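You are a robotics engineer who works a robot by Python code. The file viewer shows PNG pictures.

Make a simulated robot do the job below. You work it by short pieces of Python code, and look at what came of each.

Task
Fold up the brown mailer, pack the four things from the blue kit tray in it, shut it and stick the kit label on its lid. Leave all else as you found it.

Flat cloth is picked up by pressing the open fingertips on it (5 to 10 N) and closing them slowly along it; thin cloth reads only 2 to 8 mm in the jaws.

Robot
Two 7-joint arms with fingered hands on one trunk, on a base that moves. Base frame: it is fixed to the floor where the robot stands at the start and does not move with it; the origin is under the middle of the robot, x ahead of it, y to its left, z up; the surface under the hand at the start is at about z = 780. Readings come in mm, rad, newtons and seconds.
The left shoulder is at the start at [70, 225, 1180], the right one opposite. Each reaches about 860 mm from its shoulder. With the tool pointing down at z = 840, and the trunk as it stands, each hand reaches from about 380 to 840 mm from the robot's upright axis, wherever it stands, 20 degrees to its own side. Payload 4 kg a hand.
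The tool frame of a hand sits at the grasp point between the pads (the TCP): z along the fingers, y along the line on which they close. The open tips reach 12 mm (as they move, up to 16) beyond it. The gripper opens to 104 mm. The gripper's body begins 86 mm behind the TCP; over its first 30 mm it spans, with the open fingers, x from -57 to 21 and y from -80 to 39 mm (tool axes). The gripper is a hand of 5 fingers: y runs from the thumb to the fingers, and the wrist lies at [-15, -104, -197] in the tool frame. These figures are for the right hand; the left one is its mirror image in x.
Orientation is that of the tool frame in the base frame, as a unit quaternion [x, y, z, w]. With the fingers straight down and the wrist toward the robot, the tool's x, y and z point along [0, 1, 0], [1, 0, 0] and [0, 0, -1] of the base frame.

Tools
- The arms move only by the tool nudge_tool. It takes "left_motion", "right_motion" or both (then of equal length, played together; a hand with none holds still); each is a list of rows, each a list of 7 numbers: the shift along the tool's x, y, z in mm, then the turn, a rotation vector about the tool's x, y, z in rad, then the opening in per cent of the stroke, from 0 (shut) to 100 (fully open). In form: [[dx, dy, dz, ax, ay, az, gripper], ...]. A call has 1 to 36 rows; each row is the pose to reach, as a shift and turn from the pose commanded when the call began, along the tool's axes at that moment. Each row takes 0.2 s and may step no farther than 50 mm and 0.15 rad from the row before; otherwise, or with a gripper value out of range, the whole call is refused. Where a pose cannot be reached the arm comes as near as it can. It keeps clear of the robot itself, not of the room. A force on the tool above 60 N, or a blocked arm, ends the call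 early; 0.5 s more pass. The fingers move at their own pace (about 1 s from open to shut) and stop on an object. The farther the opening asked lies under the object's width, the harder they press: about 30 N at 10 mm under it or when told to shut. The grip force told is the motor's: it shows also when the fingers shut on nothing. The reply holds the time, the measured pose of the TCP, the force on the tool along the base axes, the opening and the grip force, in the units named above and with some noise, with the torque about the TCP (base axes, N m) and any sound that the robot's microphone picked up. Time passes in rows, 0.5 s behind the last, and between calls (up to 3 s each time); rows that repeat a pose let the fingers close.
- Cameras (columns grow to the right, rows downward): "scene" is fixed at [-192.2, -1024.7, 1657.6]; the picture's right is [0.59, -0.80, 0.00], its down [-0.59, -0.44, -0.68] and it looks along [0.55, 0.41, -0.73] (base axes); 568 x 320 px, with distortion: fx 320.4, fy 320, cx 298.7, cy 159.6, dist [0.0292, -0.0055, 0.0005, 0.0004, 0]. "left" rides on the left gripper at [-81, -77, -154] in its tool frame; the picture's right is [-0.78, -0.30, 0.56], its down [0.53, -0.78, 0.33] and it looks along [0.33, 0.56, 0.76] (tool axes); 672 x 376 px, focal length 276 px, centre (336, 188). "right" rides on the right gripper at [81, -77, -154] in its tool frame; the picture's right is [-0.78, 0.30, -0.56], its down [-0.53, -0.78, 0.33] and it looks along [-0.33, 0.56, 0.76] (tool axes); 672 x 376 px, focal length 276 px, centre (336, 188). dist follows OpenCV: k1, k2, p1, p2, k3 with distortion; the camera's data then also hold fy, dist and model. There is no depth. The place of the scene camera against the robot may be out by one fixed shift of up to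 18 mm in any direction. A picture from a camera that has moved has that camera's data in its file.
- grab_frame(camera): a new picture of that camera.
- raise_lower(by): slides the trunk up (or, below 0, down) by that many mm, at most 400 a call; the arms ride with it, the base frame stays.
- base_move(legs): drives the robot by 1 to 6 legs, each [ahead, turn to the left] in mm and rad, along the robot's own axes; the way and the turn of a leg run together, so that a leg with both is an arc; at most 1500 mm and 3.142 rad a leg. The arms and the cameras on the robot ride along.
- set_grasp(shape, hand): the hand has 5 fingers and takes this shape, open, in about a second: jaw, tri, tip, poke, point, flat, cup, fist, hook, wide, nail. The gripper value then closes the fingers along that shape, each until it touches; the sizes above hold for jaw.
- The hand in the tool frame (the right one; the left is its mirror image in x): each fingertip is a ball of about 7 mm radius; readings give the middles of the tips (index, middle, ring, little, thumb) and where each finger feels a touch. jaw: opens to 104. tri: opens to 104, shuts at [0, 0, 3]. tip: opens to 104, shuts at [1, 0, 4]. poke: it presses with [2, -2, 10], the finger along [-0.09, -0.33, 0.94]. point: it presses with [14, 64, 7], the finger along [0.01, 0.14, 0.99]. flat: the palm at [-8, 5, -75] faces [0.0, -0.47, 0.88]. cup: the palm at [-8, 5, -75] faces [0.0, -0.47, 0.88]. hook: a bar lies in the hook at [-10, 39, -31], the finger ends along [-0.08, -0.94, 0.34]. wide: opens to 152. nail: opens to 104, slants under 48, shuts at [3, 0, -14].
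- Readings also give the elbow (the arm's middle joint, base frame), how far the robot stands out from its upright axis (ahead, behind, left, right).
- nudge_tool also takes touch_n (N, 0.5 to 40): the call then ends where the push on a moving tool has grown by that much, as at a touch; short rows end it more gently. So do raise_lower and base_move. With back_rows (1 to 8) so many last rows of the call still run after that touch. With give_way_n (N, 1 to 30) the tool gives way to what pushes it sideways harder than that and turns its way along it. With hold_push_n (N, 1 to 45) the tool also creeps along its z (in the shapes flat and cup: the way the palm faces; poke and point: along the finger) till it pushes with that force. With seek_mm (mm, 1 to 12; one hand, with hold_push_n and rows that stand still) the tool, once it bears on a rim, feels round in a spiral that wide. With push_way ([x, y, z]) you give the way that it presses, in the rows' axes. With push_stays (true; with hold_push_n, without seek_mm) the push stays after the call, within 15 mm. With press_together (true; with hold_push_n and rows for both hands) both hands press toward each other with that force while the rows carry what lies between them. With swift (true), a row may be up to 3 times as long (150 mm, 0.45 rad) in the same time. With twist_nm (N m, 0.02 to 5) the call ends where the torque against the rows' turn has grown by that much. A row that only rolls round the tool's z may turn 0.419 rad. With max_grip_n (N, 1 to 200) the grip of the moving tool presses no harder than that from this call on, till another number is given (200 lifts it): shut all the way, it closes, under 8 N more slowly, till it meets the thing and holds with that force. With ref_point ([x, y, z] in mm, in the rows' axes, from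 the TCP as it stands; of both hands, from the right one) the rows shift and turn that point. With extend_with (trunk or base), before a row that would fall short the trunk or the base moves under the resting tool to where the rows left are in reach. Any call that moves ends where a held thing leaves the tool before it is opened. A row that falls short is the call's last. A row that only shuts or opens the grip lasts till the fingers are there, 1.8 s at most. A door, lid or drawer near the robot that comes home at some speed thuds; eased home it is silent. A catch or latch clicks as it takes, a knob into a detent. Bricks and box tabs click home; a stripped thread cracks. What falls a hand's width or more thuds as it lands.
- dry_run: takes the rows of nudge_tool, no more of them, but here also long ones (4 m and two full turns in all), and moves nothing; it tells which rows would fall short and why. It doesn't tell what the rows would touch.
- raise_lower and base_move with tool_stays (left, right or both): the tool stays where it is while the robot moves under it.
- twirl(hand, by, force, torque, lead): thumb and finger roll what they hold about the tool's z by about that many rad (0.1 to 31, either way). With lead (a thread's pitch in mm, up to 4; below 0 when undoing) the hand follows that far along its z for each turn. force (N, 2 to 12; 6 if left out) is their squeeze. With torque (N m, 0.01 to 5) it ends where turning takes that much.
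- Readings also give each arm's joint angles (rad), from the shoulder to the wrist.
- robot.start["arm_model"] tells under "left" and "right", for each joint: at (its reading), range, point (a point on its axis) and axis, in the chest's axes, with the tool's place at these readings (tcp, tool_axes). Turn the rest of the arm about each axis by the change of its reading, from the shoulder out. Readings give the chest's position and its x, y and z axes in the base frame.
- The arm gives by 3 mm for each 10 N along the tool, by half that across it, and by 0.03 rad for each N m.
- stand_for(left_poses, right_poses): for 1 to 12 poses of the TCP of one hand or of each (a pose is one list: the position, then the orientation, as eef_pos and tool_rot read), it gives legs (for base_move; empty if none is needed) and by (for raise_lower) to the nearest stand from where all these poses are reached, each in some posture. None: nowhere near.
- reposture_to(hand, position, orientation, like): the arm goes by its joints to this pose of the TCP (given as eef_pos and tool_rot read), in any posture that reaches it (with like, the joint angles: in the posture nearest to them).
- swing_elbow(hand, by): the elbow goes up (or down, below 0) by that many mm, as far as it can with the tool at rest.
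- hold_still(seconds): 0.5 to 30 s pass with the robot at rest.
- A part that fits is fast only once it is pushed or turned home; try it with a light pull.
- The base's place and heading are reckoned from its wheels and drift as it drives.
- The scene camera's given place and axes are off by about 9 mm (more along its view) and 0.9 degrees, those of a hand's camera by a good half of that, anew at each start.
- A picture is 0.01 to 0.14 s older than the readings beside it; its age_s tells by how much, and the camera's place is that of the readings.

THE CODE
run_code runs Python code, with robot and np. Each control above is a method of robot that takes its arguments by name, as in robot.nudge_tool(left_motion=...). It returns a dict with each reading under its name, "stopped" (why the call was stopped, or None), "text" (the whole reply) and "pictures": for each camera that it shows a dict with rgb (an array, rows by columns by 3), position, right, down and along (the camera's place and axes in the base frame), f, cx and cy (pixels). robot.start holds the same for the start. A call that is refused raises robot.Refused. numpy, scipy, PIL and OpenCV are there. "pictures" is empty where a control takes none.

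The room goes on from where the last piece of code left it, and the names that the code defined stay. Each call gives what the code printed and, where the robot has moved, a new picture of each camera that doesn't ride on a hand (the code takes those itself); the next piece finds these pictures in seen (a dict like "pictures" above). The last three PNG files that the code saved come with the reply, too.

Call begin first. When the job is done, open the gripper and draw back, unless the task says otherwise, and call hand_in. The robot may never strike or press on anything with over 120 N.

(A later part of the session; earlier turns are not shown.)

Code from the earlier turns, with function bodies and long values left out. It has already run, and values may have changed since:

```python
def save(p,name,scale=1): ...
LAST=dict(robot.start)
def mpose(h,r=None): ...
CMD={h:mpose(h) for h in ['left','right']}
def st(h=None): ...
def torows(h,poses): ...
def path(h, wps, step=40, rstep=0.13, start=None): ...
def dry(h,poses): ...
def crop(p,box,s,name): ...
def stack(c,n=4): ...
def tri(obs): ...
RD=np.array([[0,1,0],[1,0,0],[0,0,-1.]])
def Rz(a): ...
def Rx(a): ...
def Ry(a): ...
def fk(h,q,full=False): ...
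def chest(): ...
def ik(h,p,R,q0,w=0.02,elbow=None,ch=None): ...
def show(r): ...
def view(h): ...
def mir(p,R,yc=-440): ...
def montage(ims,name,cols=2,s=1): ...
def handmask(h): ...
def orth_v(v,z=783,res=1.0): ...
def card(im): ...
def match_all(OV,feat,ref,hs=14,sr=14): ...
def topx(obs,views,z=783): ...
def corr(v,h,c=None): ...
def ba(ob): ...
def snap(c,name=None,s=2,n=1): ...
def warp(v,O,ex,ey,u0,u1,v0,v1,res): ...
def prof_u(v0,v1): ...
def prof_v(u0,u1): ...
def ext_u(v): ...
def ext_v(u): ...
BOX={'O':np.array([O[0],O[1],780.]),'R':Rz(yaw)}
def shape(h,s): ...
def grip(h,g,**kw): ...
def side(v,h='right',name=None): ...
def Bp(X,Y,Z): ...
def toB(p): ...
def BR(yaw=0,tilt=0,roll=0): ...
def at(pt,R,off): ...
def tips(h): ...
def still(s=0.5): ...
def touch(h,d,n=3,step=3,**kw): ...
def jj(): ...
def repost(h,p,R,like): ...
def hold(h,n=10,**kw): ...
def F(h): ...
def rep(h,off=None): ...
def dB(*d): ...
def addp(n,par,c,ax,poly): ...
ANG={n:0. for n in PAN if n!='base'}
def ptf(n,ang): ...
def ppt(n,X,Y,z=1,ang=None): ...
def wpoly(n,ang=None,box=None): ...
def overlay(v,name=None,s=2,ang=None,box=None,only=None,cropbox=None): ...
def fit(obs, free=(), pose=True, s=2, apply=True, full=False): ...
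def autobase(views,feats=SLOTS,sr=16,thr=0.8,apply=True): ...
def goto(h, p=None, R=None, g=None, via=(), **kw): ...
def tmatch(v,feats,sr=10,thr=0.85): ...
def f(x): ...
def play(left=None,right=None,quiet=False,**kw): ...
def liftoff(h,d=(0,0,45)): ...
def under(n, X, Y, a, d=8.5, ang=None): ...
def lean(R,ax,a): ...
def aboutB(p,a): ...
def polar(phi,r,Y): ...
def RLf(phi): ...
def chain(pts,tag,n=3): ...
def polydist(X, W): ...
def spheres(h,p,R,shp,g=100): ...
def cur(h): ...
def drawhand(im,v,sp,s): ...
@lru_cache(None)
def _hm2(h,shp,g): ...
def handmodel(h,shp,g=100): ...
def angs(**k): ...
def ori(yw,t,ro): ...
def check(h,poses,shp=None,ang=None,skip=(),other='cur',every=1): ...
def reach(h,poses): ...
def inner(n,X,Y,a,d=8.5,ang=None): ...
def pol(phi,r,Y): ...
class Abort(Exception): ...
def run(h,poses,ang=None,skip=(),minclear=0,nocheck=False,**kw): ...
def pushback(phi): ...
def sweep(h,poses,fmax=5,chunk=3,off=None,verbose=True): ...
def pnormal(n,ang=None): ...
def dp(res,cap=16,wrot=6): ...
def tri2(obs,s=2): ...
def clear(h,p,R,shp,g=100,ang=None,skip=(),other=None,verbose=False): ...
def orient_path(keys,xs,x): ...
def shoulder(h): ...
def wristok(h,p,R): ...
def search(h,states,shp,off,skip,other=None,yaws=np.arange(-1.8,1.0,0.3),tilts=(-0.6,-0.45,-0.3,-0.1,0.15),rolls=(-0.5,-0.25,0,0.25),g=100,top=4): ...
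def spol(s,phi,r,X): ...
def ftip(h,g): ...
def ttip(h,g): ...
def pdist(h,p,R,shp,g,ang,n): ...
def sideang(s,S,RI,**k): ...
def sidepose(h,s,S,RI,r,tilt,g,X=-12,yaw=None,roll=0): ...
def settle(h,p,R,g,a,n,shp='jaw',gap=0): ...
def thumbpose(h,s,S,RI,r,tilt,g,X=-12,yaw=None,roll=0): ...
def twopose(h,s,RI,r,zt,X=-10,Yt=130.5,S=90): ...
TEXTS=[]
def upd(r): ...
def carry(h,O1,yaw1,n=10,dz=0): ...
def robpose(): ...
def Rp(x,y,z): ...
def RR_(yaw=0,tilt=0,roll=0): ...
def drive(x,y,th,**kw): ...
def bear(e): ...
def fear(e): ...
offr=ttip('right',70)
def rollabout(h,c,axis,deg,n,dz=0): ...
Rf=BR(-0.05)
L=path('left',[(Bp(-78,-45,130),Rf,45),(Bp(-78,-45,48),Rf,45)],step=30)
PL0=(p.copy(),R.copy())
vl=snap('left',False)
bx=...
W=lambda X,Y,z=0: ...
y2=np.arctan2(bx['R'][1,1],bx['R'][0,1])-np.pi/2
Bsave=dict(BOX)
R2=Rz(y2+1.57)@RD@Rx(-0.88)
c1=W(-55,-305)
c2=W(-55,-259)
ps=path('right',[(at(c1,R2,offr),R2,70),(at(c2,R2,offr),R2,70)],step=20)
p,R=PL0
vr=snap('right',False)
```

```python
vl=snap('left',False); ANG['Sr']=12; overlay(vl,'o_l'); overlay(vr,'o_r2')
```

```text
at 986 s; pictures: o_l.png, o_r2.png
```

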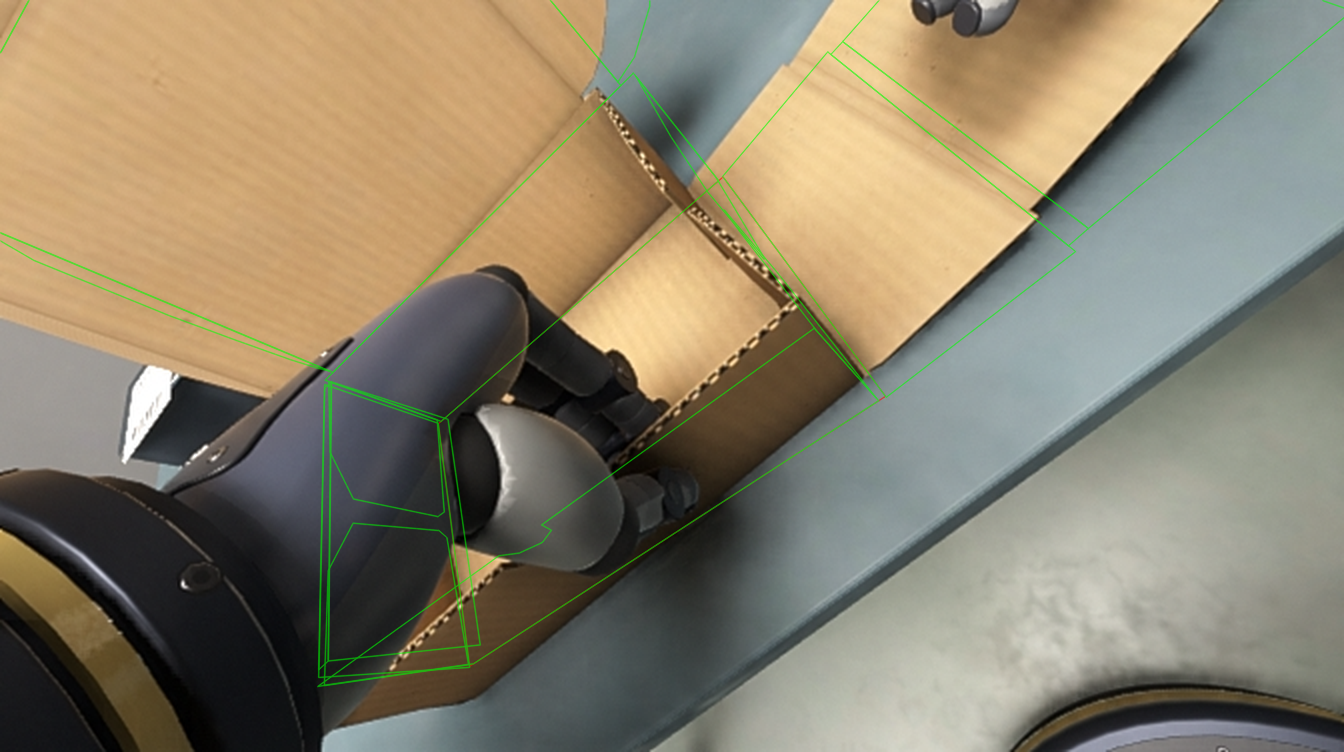

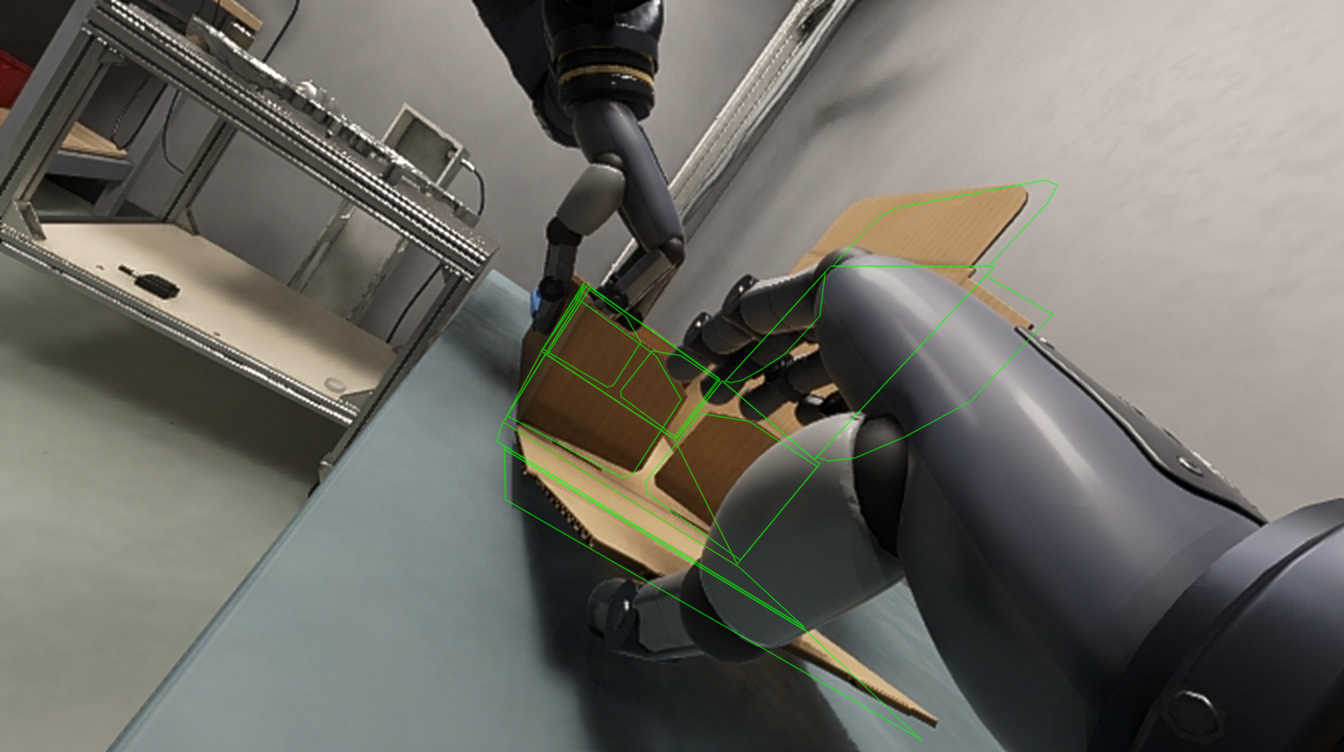

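```python
fit([(vl,'base',-77.5,-120.5,868,375),(vl,'Sr',-78,-195.5,1039,216),(vl,'Sr',78,-195.5,784,65),(vl,'F',-153,-117.5,797,298),(vl,'base',-77.5,120.5,472,699),(vr,'base',-77.5,-120.5,517,421),(vr,'Ir',-72,-275.5,593,545),(vr,'Ir',72,-275.5,936,722)],free=('Sr',))
rep('right',offr)
X0=toB(mpose('right')[0]+mpose('right')[1]@offr)[0]; arc=[]
for S in [13,18,24,30,36,42,48,55]:
    p,R_,g_,a=thumbpose('right',-1,S,0,58,np.interp(S,[13,55],[-0.88,-0.8]),70,X=np.interp(S,[13,55],[X0,-35])); arc.append((p,R_,g_))
print(toB(arc[0][0]),toB(CMD['right'][0]),clear('right',*arc[-1][:2],'jaw',70,ang=a,other=cur('left'),verbose=True,skip=[('ttip','*',100),('thumb','*',100)]))
sweep('right',arc,fmax=4,chunk=4,off=offr); st('left')
back=[thumbpose('right',-1,S,0,58,-0.8,70,X=-35)[:3] for S in (48,40,32,24,18)]; sweep('right',back,fmax=4,chunk=5,off=offr)
ANG['Sr']=28
vl=snap('left',False); vr=snap('right',False); overlay(vr,'o_r');  overlay(vl,'o_l')
```

```text
d [ 0.27  8.64 10.57  0.    0.    0.  ] yaw -22.9 {'Sr': np.float64(12.2)} res [ 1.63  1.52 -1.99  2.45 -0.75 -0.77  0.99  3.63  1.56  0.26  0.83  5.11  0.16 -0.13  3.03  1.83]
right pt [ -49.15 -262.72   16.41] F [-0.18 -0.77 -0.65] touch [None, None, None, None, [0.0, -38.9, -19.5]]
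[ -49.13 -232.96   59.86] [ -50.48 -235.38   51.13] [('other', 67, 'tip/fing'), ('Ir', 68, 'tip'), ('Dr', 77, 'little'), ('L', 90, 'little'), ('tray', 450, 'tip'), ('disp', 551, 'little')]
[[-0.3, -0.0, -0.5], [-0.3, -0.4, -0.9]]
right pt [ -34.41 -208.92  110.2 ] F [-0.29 -0.44 -0.86] touch [None, None, None, None, [0.0, -37.7, 5.0]]
left p [ 130.9 -432.3  828.8] err [-0.58 -1.64 -0.2 ] rerr 0.009 F [0.9, -0.5, 1.3] op 0.0 gf 29.8
[[0.1, 0.2, -0.7]]
right pt [ -34.11 -257.51   36.53] F [ 0.14  0.2  -0.75] touch None
at 990 s; pictures: scene, o_r.png, o_l.png
```

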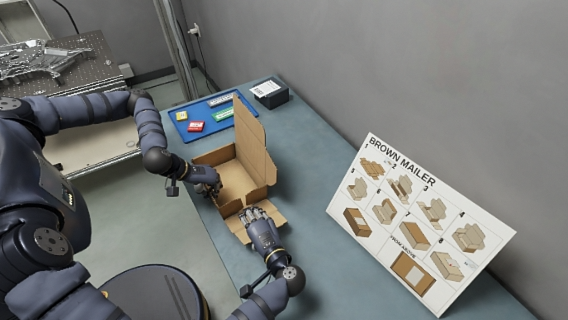

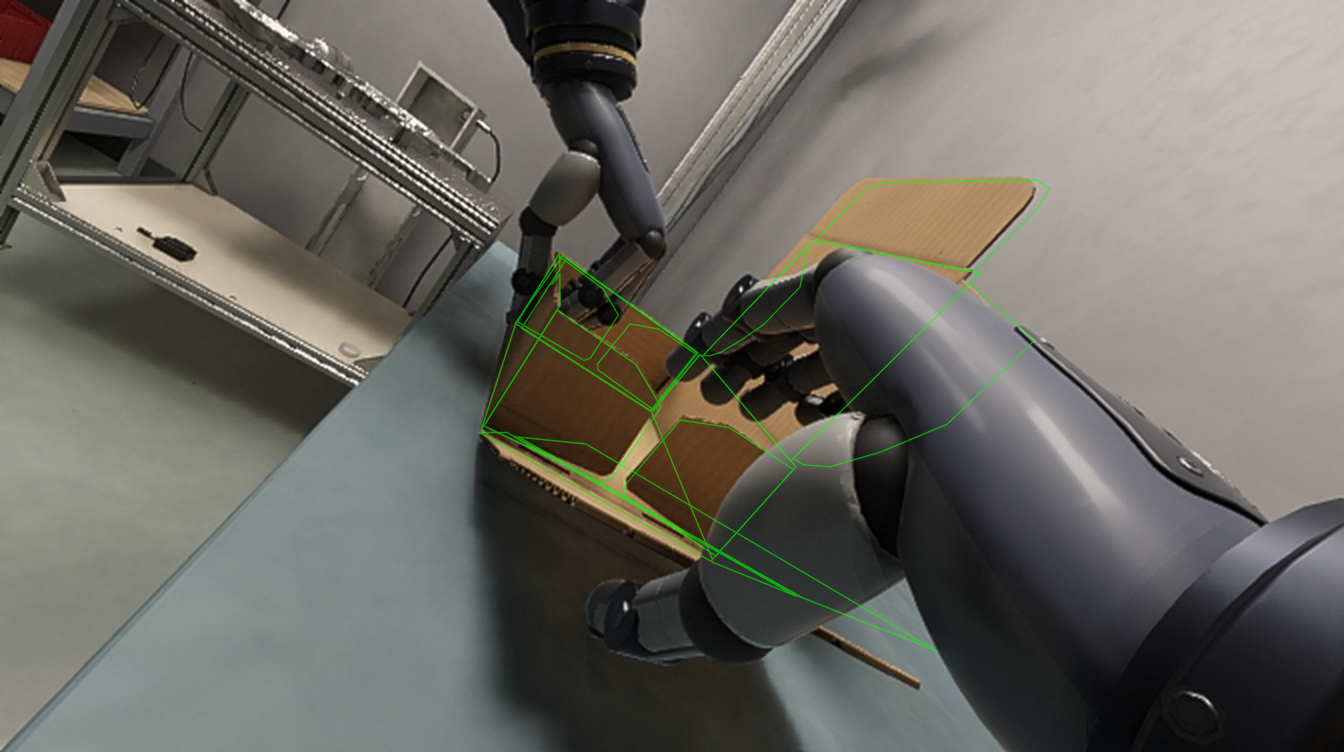

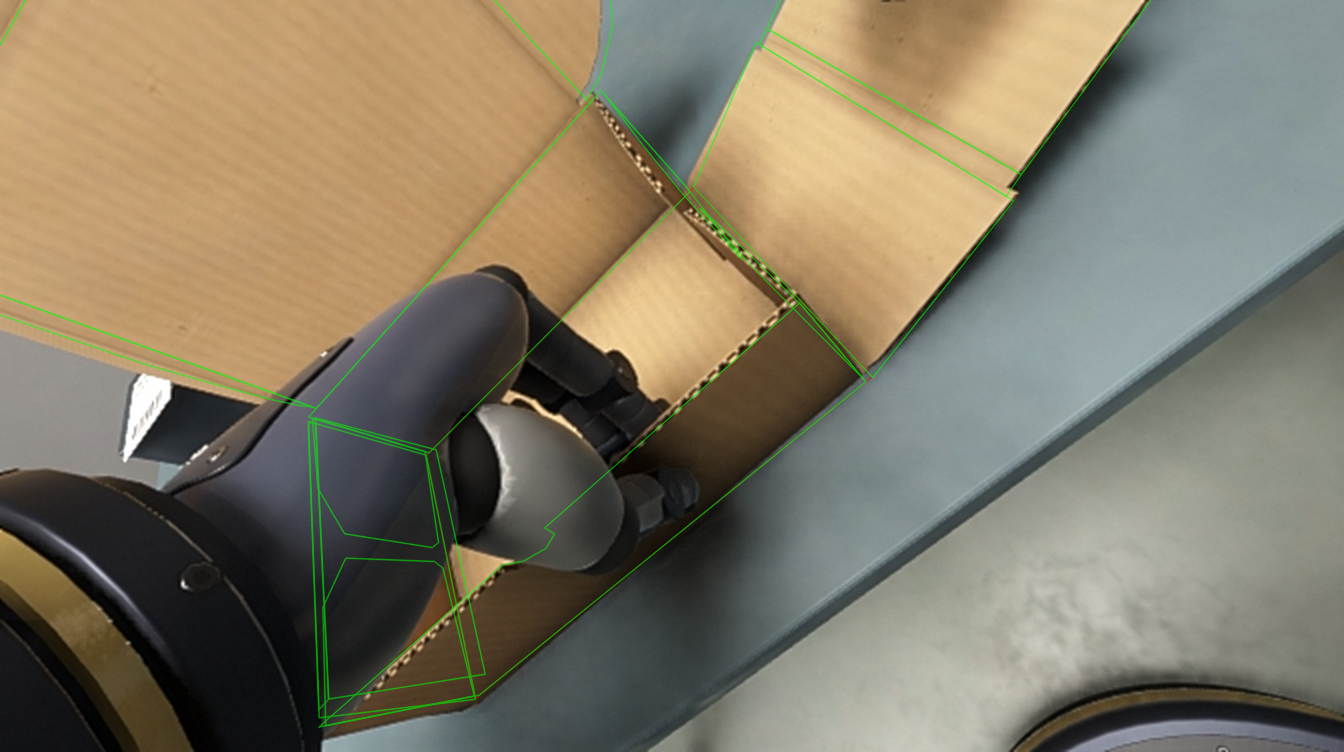

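```python
ANG['Sr']=23
Rl=BR(-1.57)
for Y,g in [(38,100),(45,85),(50,75),(55,65),(60,55)]:
    p=Bp(-10,Y,13); o=spheres('left',p,Rl,'jaw',g)
    pr,Rr_,gr,a=sidepose('right',-1,90,90,55,-0.58,74,X=-10)
    print(Y,g,clear('left',p,Rl,'jaw',g,ang=a,verbose=True,skip=[('tip','base'),('ttip','base'),('tip','table'),('ttip','table'),('fing','base'),('fing','table')])[:4],[x for x in clear('right',pr,Rr_,'jaw',gr,ang=a,other=o,verbose=True,skip=[('ttip','*',100),('thumb','*',100),('tip','*',100),('fing','*',100)]) if x[0]=='other'])
p,R=CMD['left']; play(left=[(p,R,45)]*4)
L=path('left',[(p+[0,0,95],R,50),(Bp(-10,48,150),Rl,78),(Bp(-10,48,100),Rl,78)],step=35); print(check('left',L)); run('left',L,minclear=3)
vl=snap('left',False); vr=snap('right',False); overlay(vr,'o_r');  overlay(vl,'o_l')
```

```text
38 100 [('Il', 3, 'ttip'), ('FEl', 12, 'thumb'), ('Sl', 13, 'thumb'), ('Rl', 16, 'thumb')] [('other', 24, 'tip/fing')]
45 85 [('Il', 2, 'thumb'), ('FEl', 11, 'thumb'), ('Rl', 11, 'thumb'), ('Sl', 12, 'thumb')] [('other', 32, 'tip/fing')]
50 75 [('Il', 1, 'thumb'), ('Rl', 7, 'thumb'), ('FEl', 10, 'thumb'), ('Sl', 11, 'thumb')] [('other', 38, 'tip/fing')]
55 65 [('Il', 0, 'thumb'), ('Rl', 3, 'thumb'), ('FEl', 8, 'thumb'), ('Sl', 9, 'thumb')] [('other', 45, 'tip/fing')]
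60 55 [('Il', -3, 'thumb'), ('Rl', -1, 'thumb'), ('FEl', 4, 'thumb'), ('Sl', 5, 'thumb')] []
(17, 15, ('Il', 17, 'ttip'))
at 996 s; pictures: scene, o_r.png, o_l.png
```

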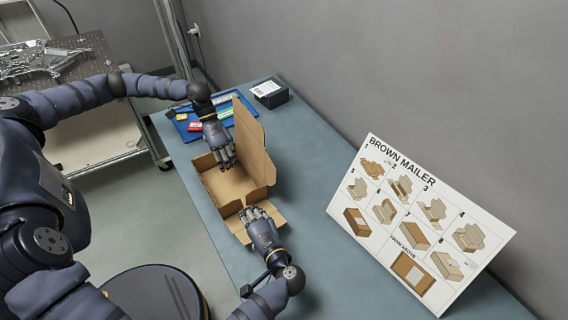

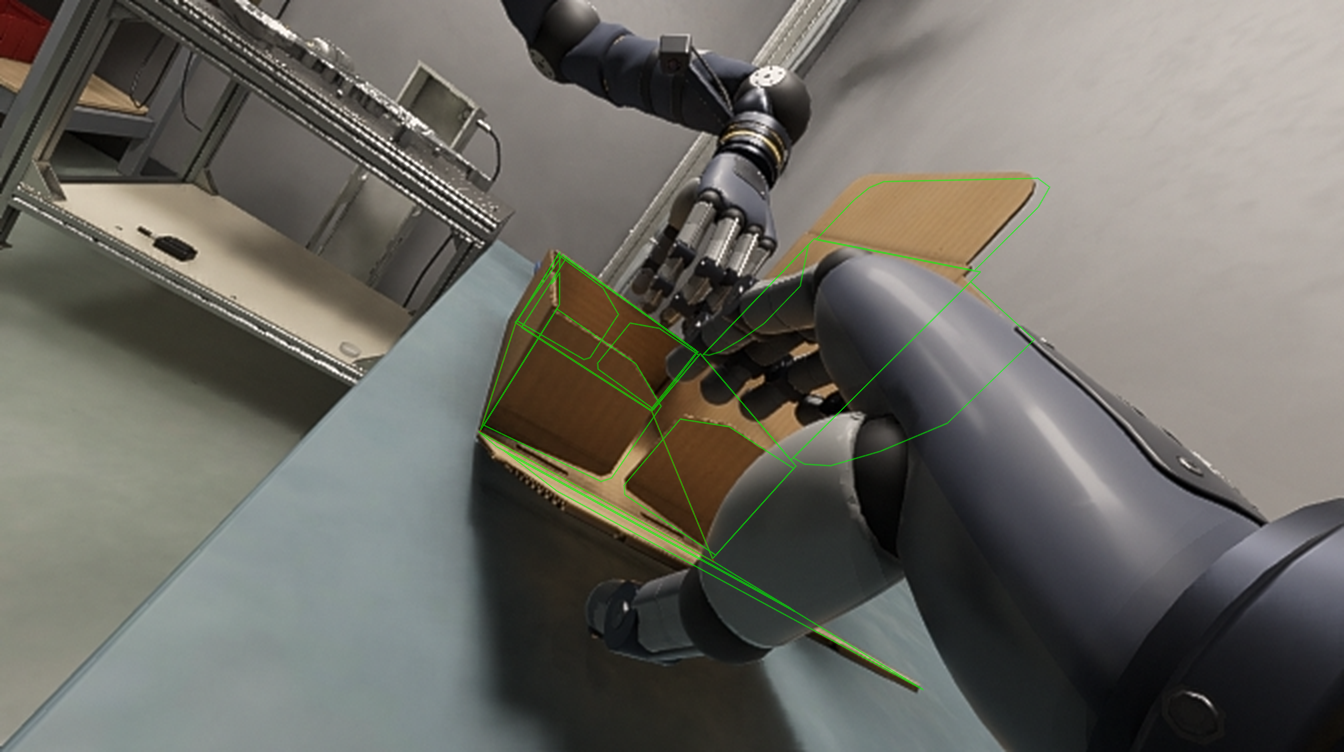

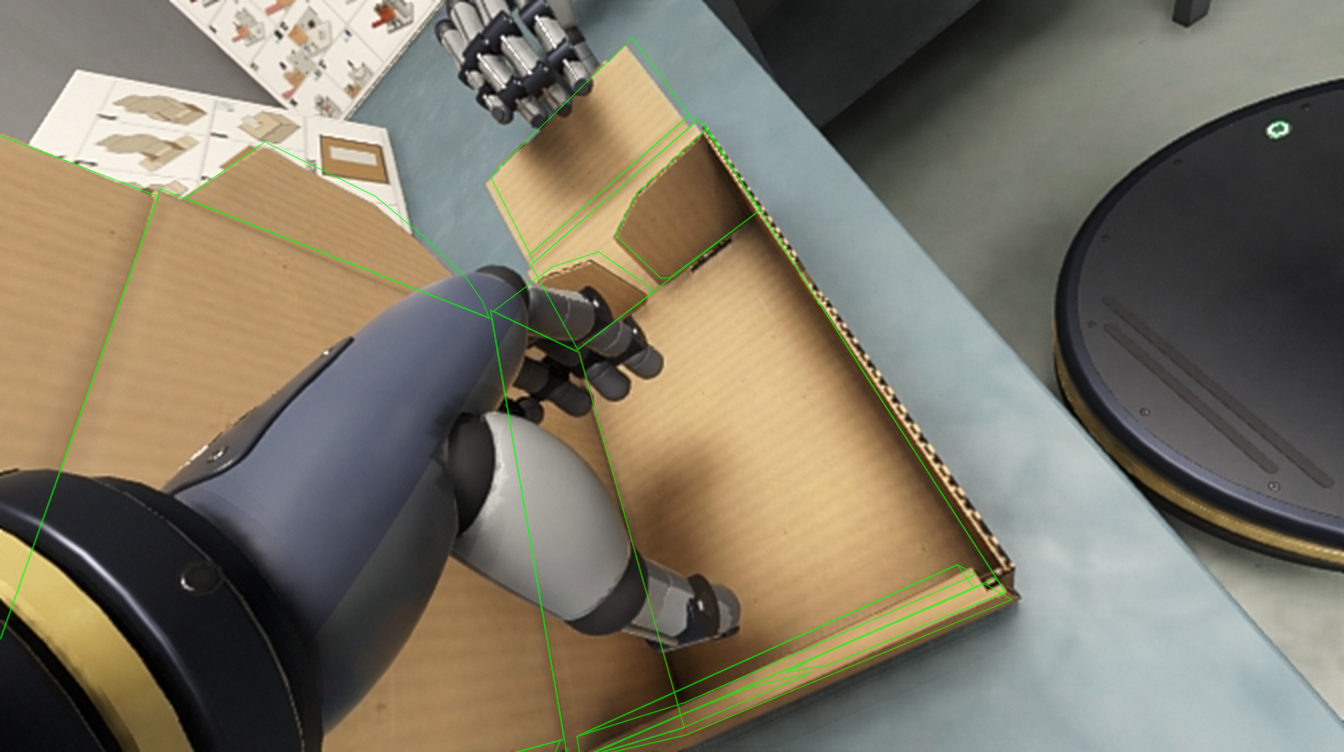

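```python
fit([(vl,'base',-41,-114.5,711,255),(vl,'Ir',-72,-275.5,626,45),(vl,'Ir',72,-275.5,486,183),(vl,'base',-77.5,120.5,1020,598),(vr,'base',-77.5,-120.5,481,431),(vr,'Ir',72,-275.5,919,689)],free=('Sr',))
Rl=BR(-1.57)
L=path('left',[(Bp(-10,38,90),Rl,86),(Bp(-10,38,19),Rl,86)],step=30); print(check('left',L)); run('left',L,minclear=3); hold('left',16); st('left'); print(tips('left'))
oth=cur('left'); arc=[]
for S in [24,32,40,48,56,64,72,80,85,90]:
    p,R_,g_,a=thumbpose('right',-1,S,0,55,-0.8,70,X=np.interp(S,[24,56],[-32,-15])); arc.append((p,R_,g_))
sweep('right',arc,fmax=4,chunk=4,off=offr)
vl=snap('left',False); vr=snap('right',False); a=sideang(-1,90,0); overlay(vl,'o_l',ang=a); overlay(vr,'o_r',ang=a)
arc=[]
for RI,g in [(8,70),(16,66),(24,63),(32,59),(40,55),(48,50),(56,44),(64,38),(72,32),(80,26)]:
    p,R_,g_,a=thumbpose('right',-1,90,RI,53,-0.8,g,X=-15); arc.append((p,R_,g_))
    print(RI,clear('right',p,R_,'jaw',g,ang=a,other=oth,verbose=True,skip=[('ttip','*',200),('thumb','*',200)])[:3])
```

```text
d [ 0.15  2.73  2.16  0.   -0.    0.  ] yaw -21.7 {'Sr': np.float64(22.3)} res [ 1.47  0.24  1.24 -0.27  1.02  0.43  0.31  0.05  0.84  0.85  1.29 -0.1 ]
(6, 3, ('base', 6, 'tip'))
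left p [ 226.3 -379.9  793. ] err [0. 0. 0.] rerr 0.000 F [0.8, 2.8, 15.5] op 87.8 gf 0.0
[[-17.41 -15.01   9.96]
 [  0.78 -15.44  10.77]
 [ 17.64 -15.62  14.06]
 [ 32.65 -15.46  31.13]
 [-10.21  89.44   9.04]]
[[-0.2, -0.5, -0.5], [-0.2, -0.6, -0.2], [0.4, -0.5, -0.3]]
right pt [ -11.85 -129.8   137.88] F [ 0.4  -0.47 -0.29] touch [None, None, None, None, [1.4, -39.5, 8.5]]
8 [('Ir', 58, 'tip'), ('T', 61, 'little'), ('L', 61, 'little')]
16 [('Ir', 53, 'tip'), ('T', 60, 'little'), ('L', 60, 'little')]
24 [('Ir', 50, 'tip'), ('T', 59, 'little'), ('L', 60, 'little')]
32 [('Ir', 47, 'tip'), ('T', 58, 'little'), ('L', 58, 'little')]
40 [('Ir', 44, 'tip'), ('L', 57, 'little'), ('T', 57, 'little')]
48 [('Ir', 40, 'tip'), ('L', 56, 'little'), ('T', 56, 'little')]
56 [('Ir', 36, 'tip'), ('other', 47, 'tip/palm'), ('L', 55, 'little')]
64 [('Ir', 33, 'tip'), ('other', 38, 'tip/palm'), ('L', 54, 'little')]
72 [('other', 29, 'tip/fing'), ('Ir', 30, 'tip'), ('L', 53, 'little')]
80 [('other', 22, 'tip/fing'), ('Ir', 27, 'tip'), ('L', 52, 'little')]
at 1003 s; pictures: scene, o_l.png, o_r.png
```

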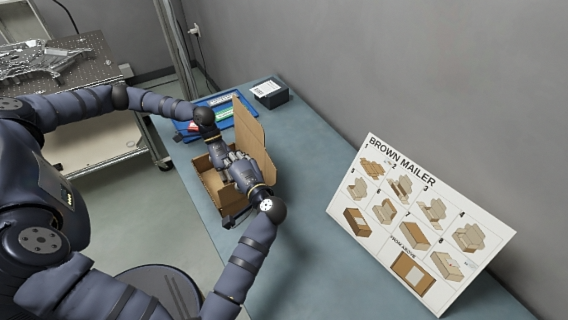

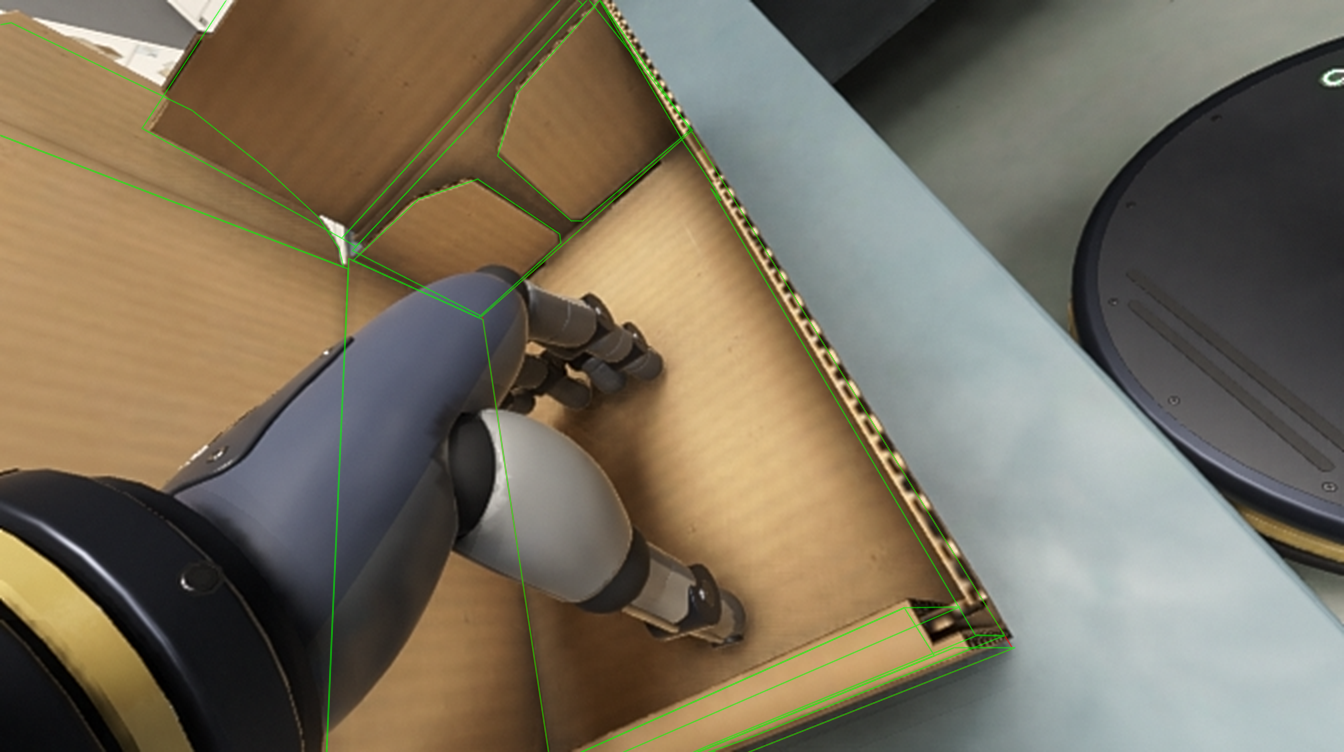

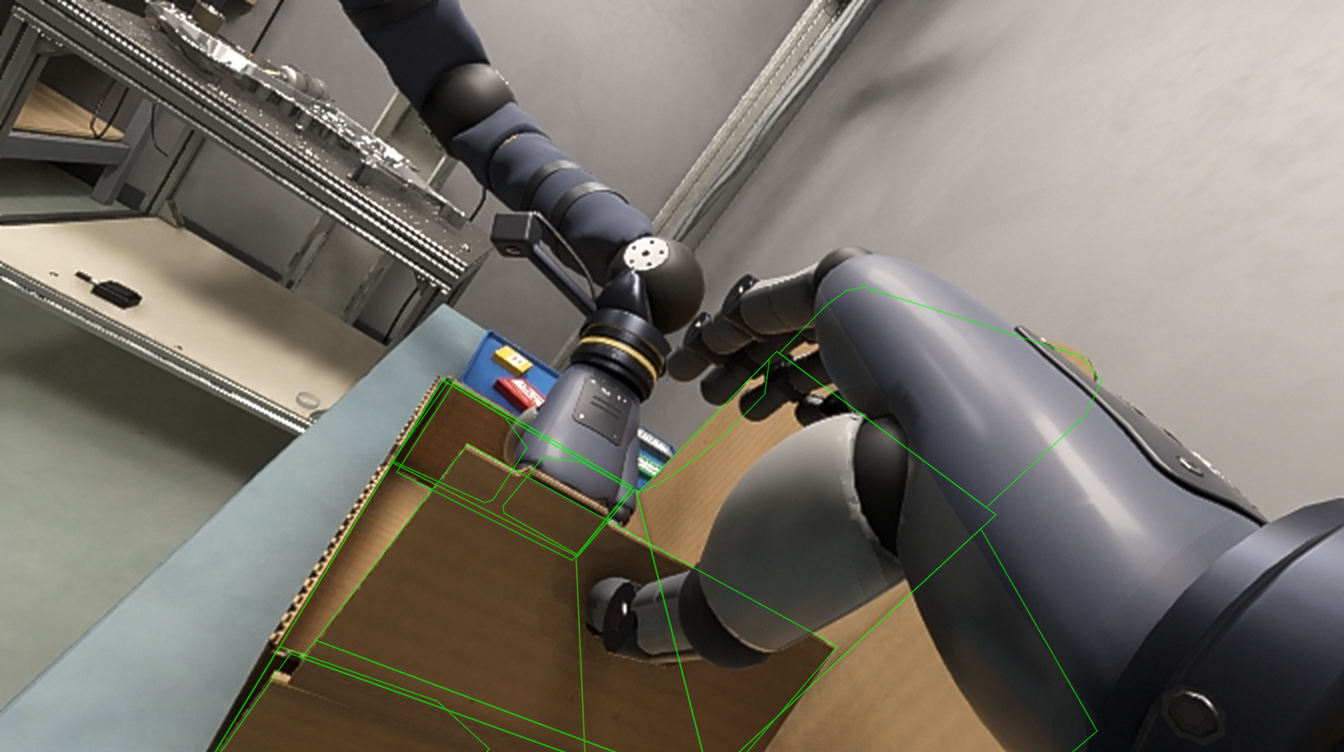

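```python
sweep('right',arc,fmax=6,chunk=3,off=ttip('right',26))
back=[thumbpose('right',-1,S,RI,52,-0.8,26,X=-15)[:3] for S,RI in [(90,70),(90,55),(90,40),(85,30),(78,25),(70,22),(62,20),(54,18)]]
sweep('right',back,fmax=5,chunk=8,off=ttip('right',26))
ANG.update(Sr=68,Rr=50,Ir=0)
vl=snap('left',False); vr=snap('right',False); overlay(vl,'o_l'); overlay(vr,'o_r')
```

```text
[[-0.1, -0.9, 1.0], [0.3, -0.9, 2.7], [-0.3, -1.0, 1.2], [-0.0, 0.0, 1.4]]
right pt [-11.73 -64.31  96.1 ] F [-0.05  0.01  1.36] touch [None, None, None, None, [3.4, -29.3, 12.3]]
[[0.0, -0.2, -0.2]]
right pt [ -12.29 -192.94  115.1 ] F [ 0.03 -0.25 -0.24] touch None
at 1012 s; pictures: scene, o_l.png, o_r.png
```

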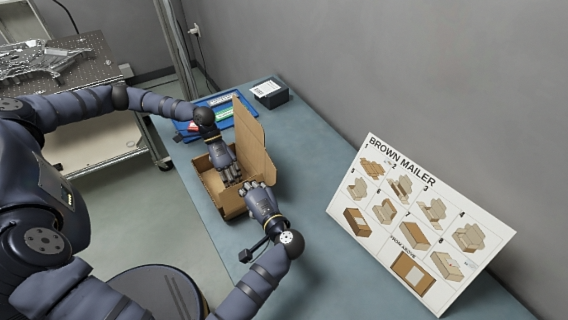

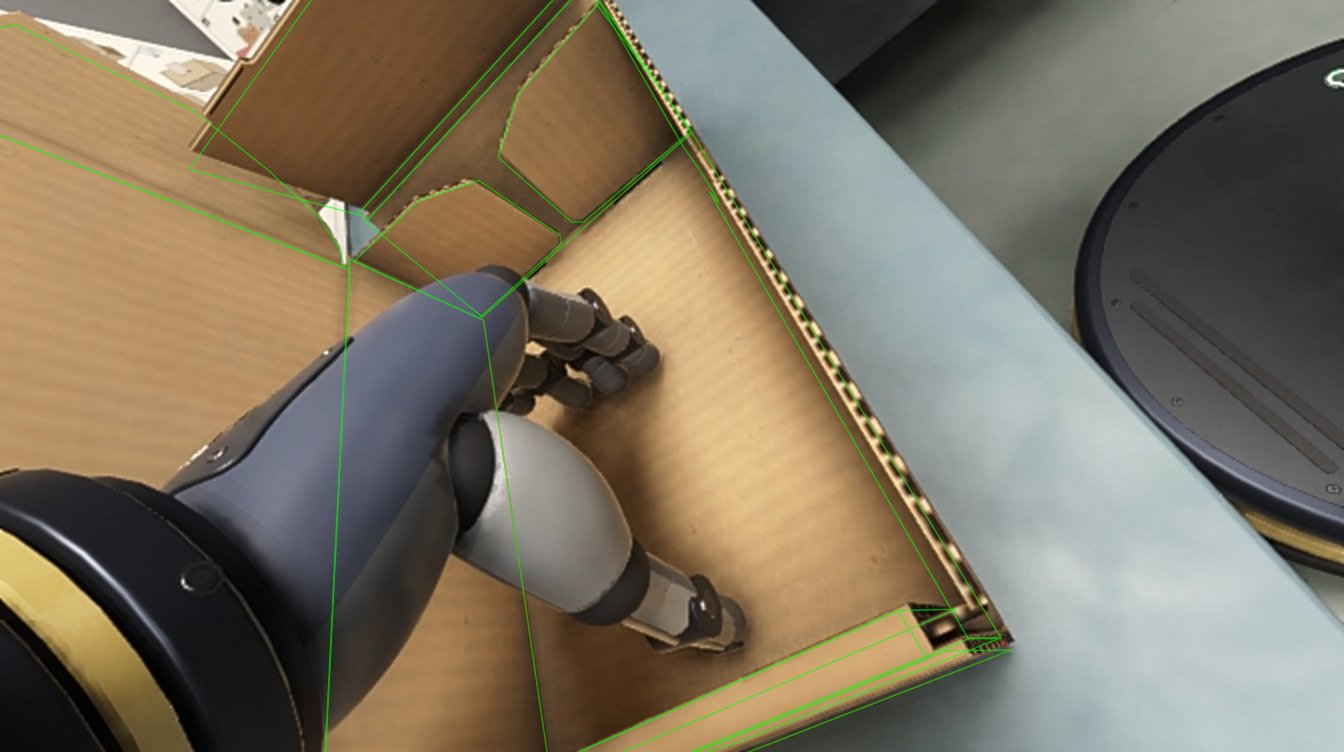

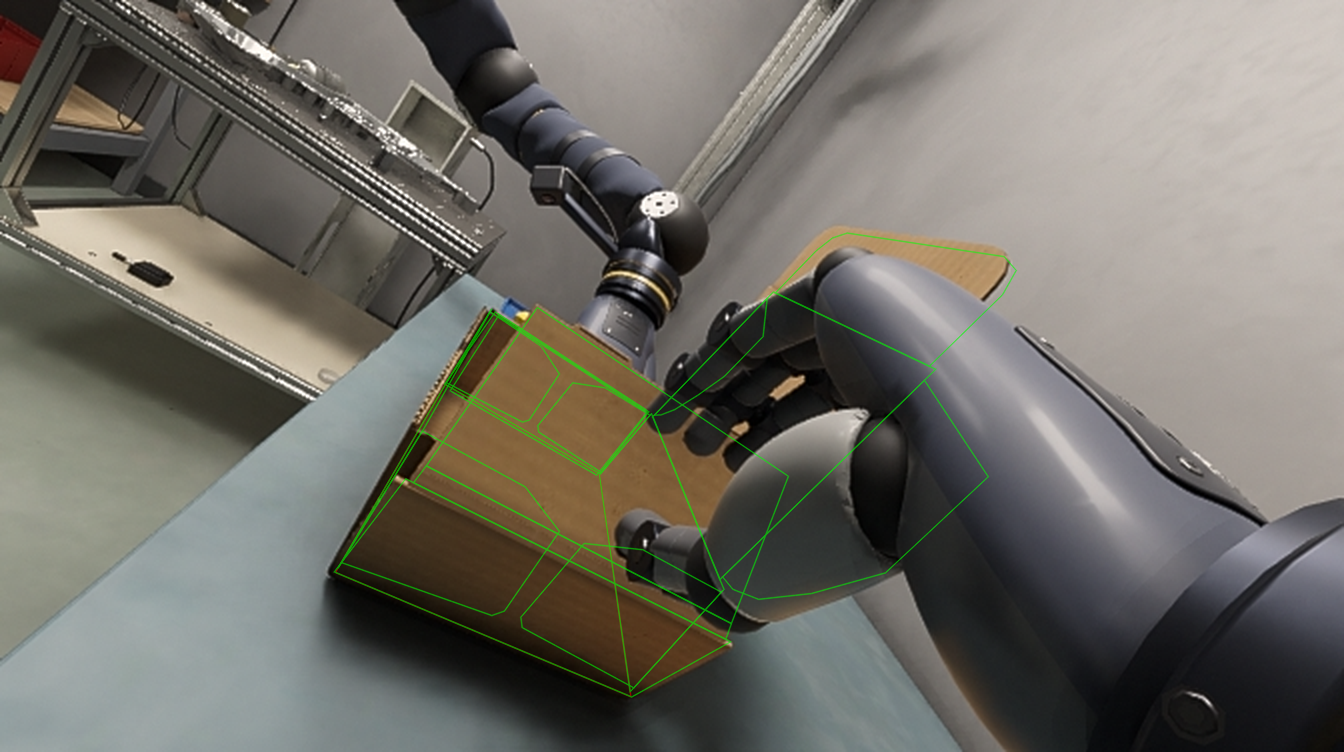

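```python
p,R,g,a=sidepose('right',-1,68,46,55,-.75,74,X=-10)
pre=path('right',[(p+dB(0,-22,10),R,74),(p,R,74)],step=15)
print(check('right',pre[:-1])); run('right',pre,minclear=-2)
ps=[sidepose('right',-1,S,RI,55,tl,74,X=-10)[:3] for S,RI,tl in [(74,48,-.75),(80,52,-.75),(85,54,-.73),(89,58,-.72),(90,68,-.68),(90,78,-.63),(90,88,-.58)]]
sweep('right',ps,fmax=6,chunk=4,off=ftip('right',74))
ROLL=[]
for RI,r,zt in [(100,55,37),(112,55,35),(122,55,33),(132,55,31),(142,55,29),(150,55,28),(158,54,27),(165,53,27),(172,52,27),(180,52,27)]:
    p,R,g,a=twopose('right',-1,RI,r,zt); ROLL.append((p+dB(0,-2.5 if RI>125 else -1,0),R,g))
sweep('right',ROLL[:6],fmax=9,chunk=2,off=ftip('right',36)); print(tips('right')); st()
vl=snap('left',False); vr=snap('right',False); a=sideang(-1,90,150); overlay(vl,'o_l',ang=a); overlay(vr,'o_r',ang=a)
```

```text
(17, 2, ('Ir', 17, 'tip'))
[[-0.1, -0.1, 0.2], [0.2, -0.7, 1.5]]
right pt [ -6.63 -59.64  88.29] F [ 0.19 -0.69  1.51] touch [[6.0, 41.1, 9.3], [-11.5, 44.8, 10.6], None, None, None]
[[-0.7, -0.5, 1.4], [-0.2, 0.7, 1.1], [-0.3, -1.4, 2.3]]
right pt [ -7.19 -84.67  32.16] F [-0.31 -1.36  2.3 ] touch [[5.7, 19.0, 5.7], [-10.7, 19.8, 5.8], None, None, [-0.5, -15.2, 3.8]]
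[[ -15.29  -85.86   31.81]
 [   1.51  -85.37   31.99]
 [  16.91  -83.77   35.71]
 [  33.99  -88.01   47.74]
 [  -9.27 -132.24   29.1 ]]
left p [ 226.6 -380.8  792.7] err [ 0.3 -0.9 -0.3] rerr 0.005 F [-0.5, 2.6, 15.3] op 88.6 gf 0.8
right p [ 172.  -517.   813.3] err [ 1.19 -4.69 -0.67] rerr 0.002 F [-2.2, -2.3, 2.0] op 36.0 gf 6.4
at 1020 s; pictures: scene, o_l.png, o_r.png
```

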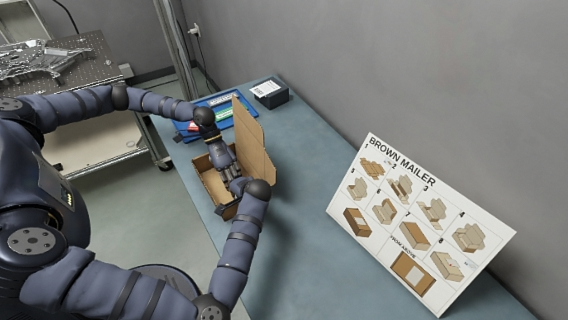

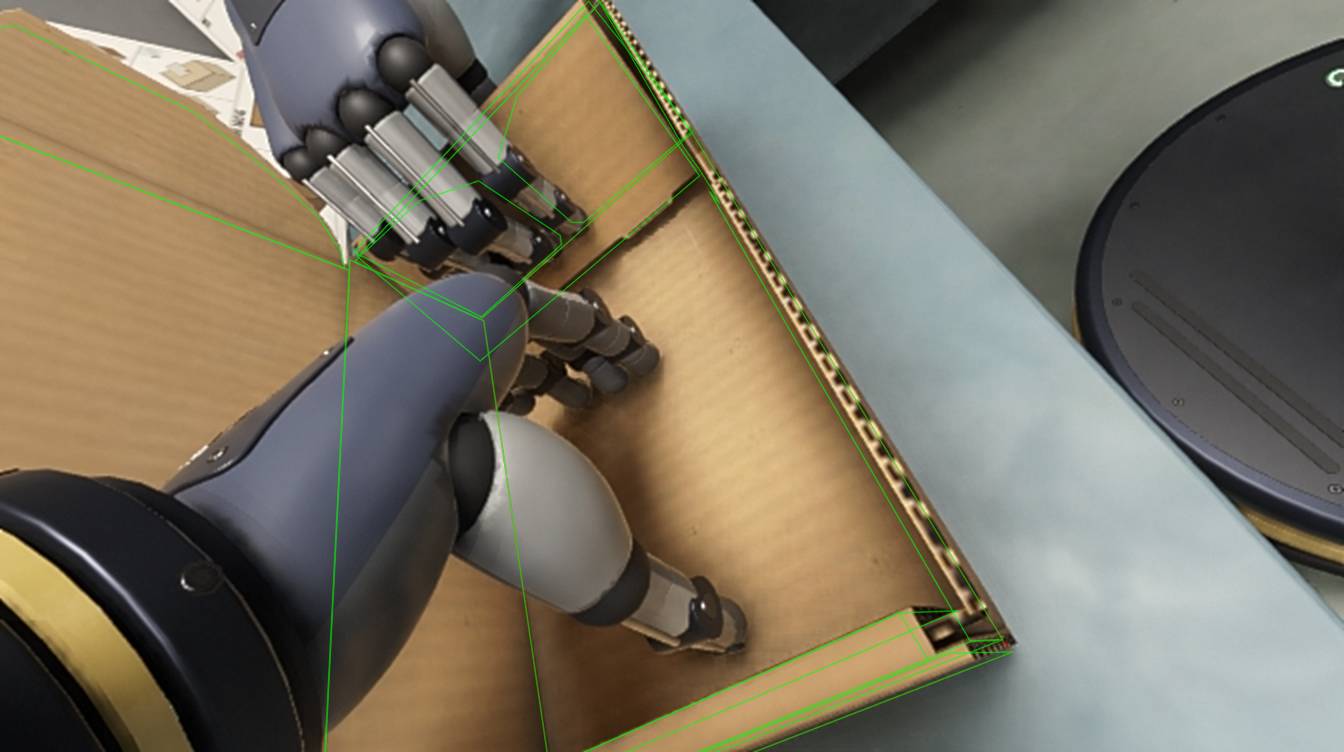

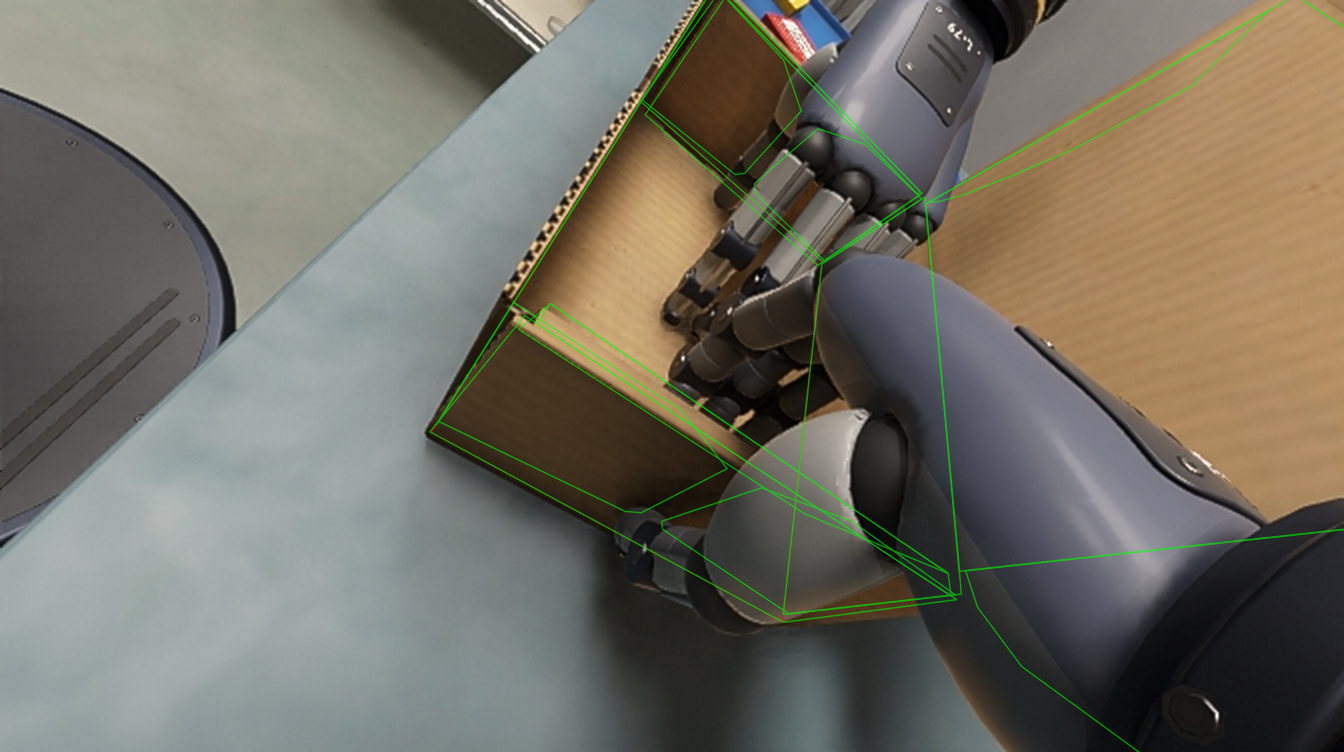

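```python
n0=len(TEXTS)
for (p,R,g) in ROLL[6:]+[(ROLL[-1][0],ROLL[-1][1],4)]:
    r=play(right=[(p+dB(0,1,0),R,g)]*3); print(round(g),F('right').round(1),LAST['right_opening'],LAST['right_gripper_force'],tips('right')[[0,1,2,4],1])
    if r['bad'] or np.linalg.norm(F('right'))>12: break
p,R=CMD['right']
r=play(right=[(p,R,32)]*4); print(F('right').round(1),LAST['right_opening'],tips('right')[[0,1,2,4],1],LAST.get('right_touch'))
print([l for t in TEXTS[n0:] for l in t.split('\n') if any(w in l.lower() for w in('sound','click','hear','thud','microph'))])
ANG.update(Sr=91,Rr=88,Ir=90,FEr=90,BEr=90)
vl=snap('left',False); vr=snap('right',False); save(vl,'o_l.png',2); save(vr,'o_r.png',2)
```

```text
29 [ 0.  -3.7  2.2] 31.3 3.0 [ -89.27  -88.11  -86.55 -131.4 ]
23 [ 0.2 -3.5  1.6] 24.7 5.3 [ -95.2   -93.02  -93.09 -129.77]
17 [0.7 0.5 3.3] 23.0 15.1 [ -96.8   -94.49  -96.67 -130.29]
11 [0.9 2.7 4. ] 18.8 25.1 [-103.49 -103.34 -103.57 -128.89]
4 [ 0.  -1.7  2.9] 13.4 29.5 [-108.74 -108.48 -106.97 -127.26]
>> heard: click, click
[-0.1 -0.2  0.3] 33.2 [ -97.2   -97.2   -96.04 -145.23] None
['heard: click, click']
at 1028 s; pictures: scene, o_l.png, o_r.png
```

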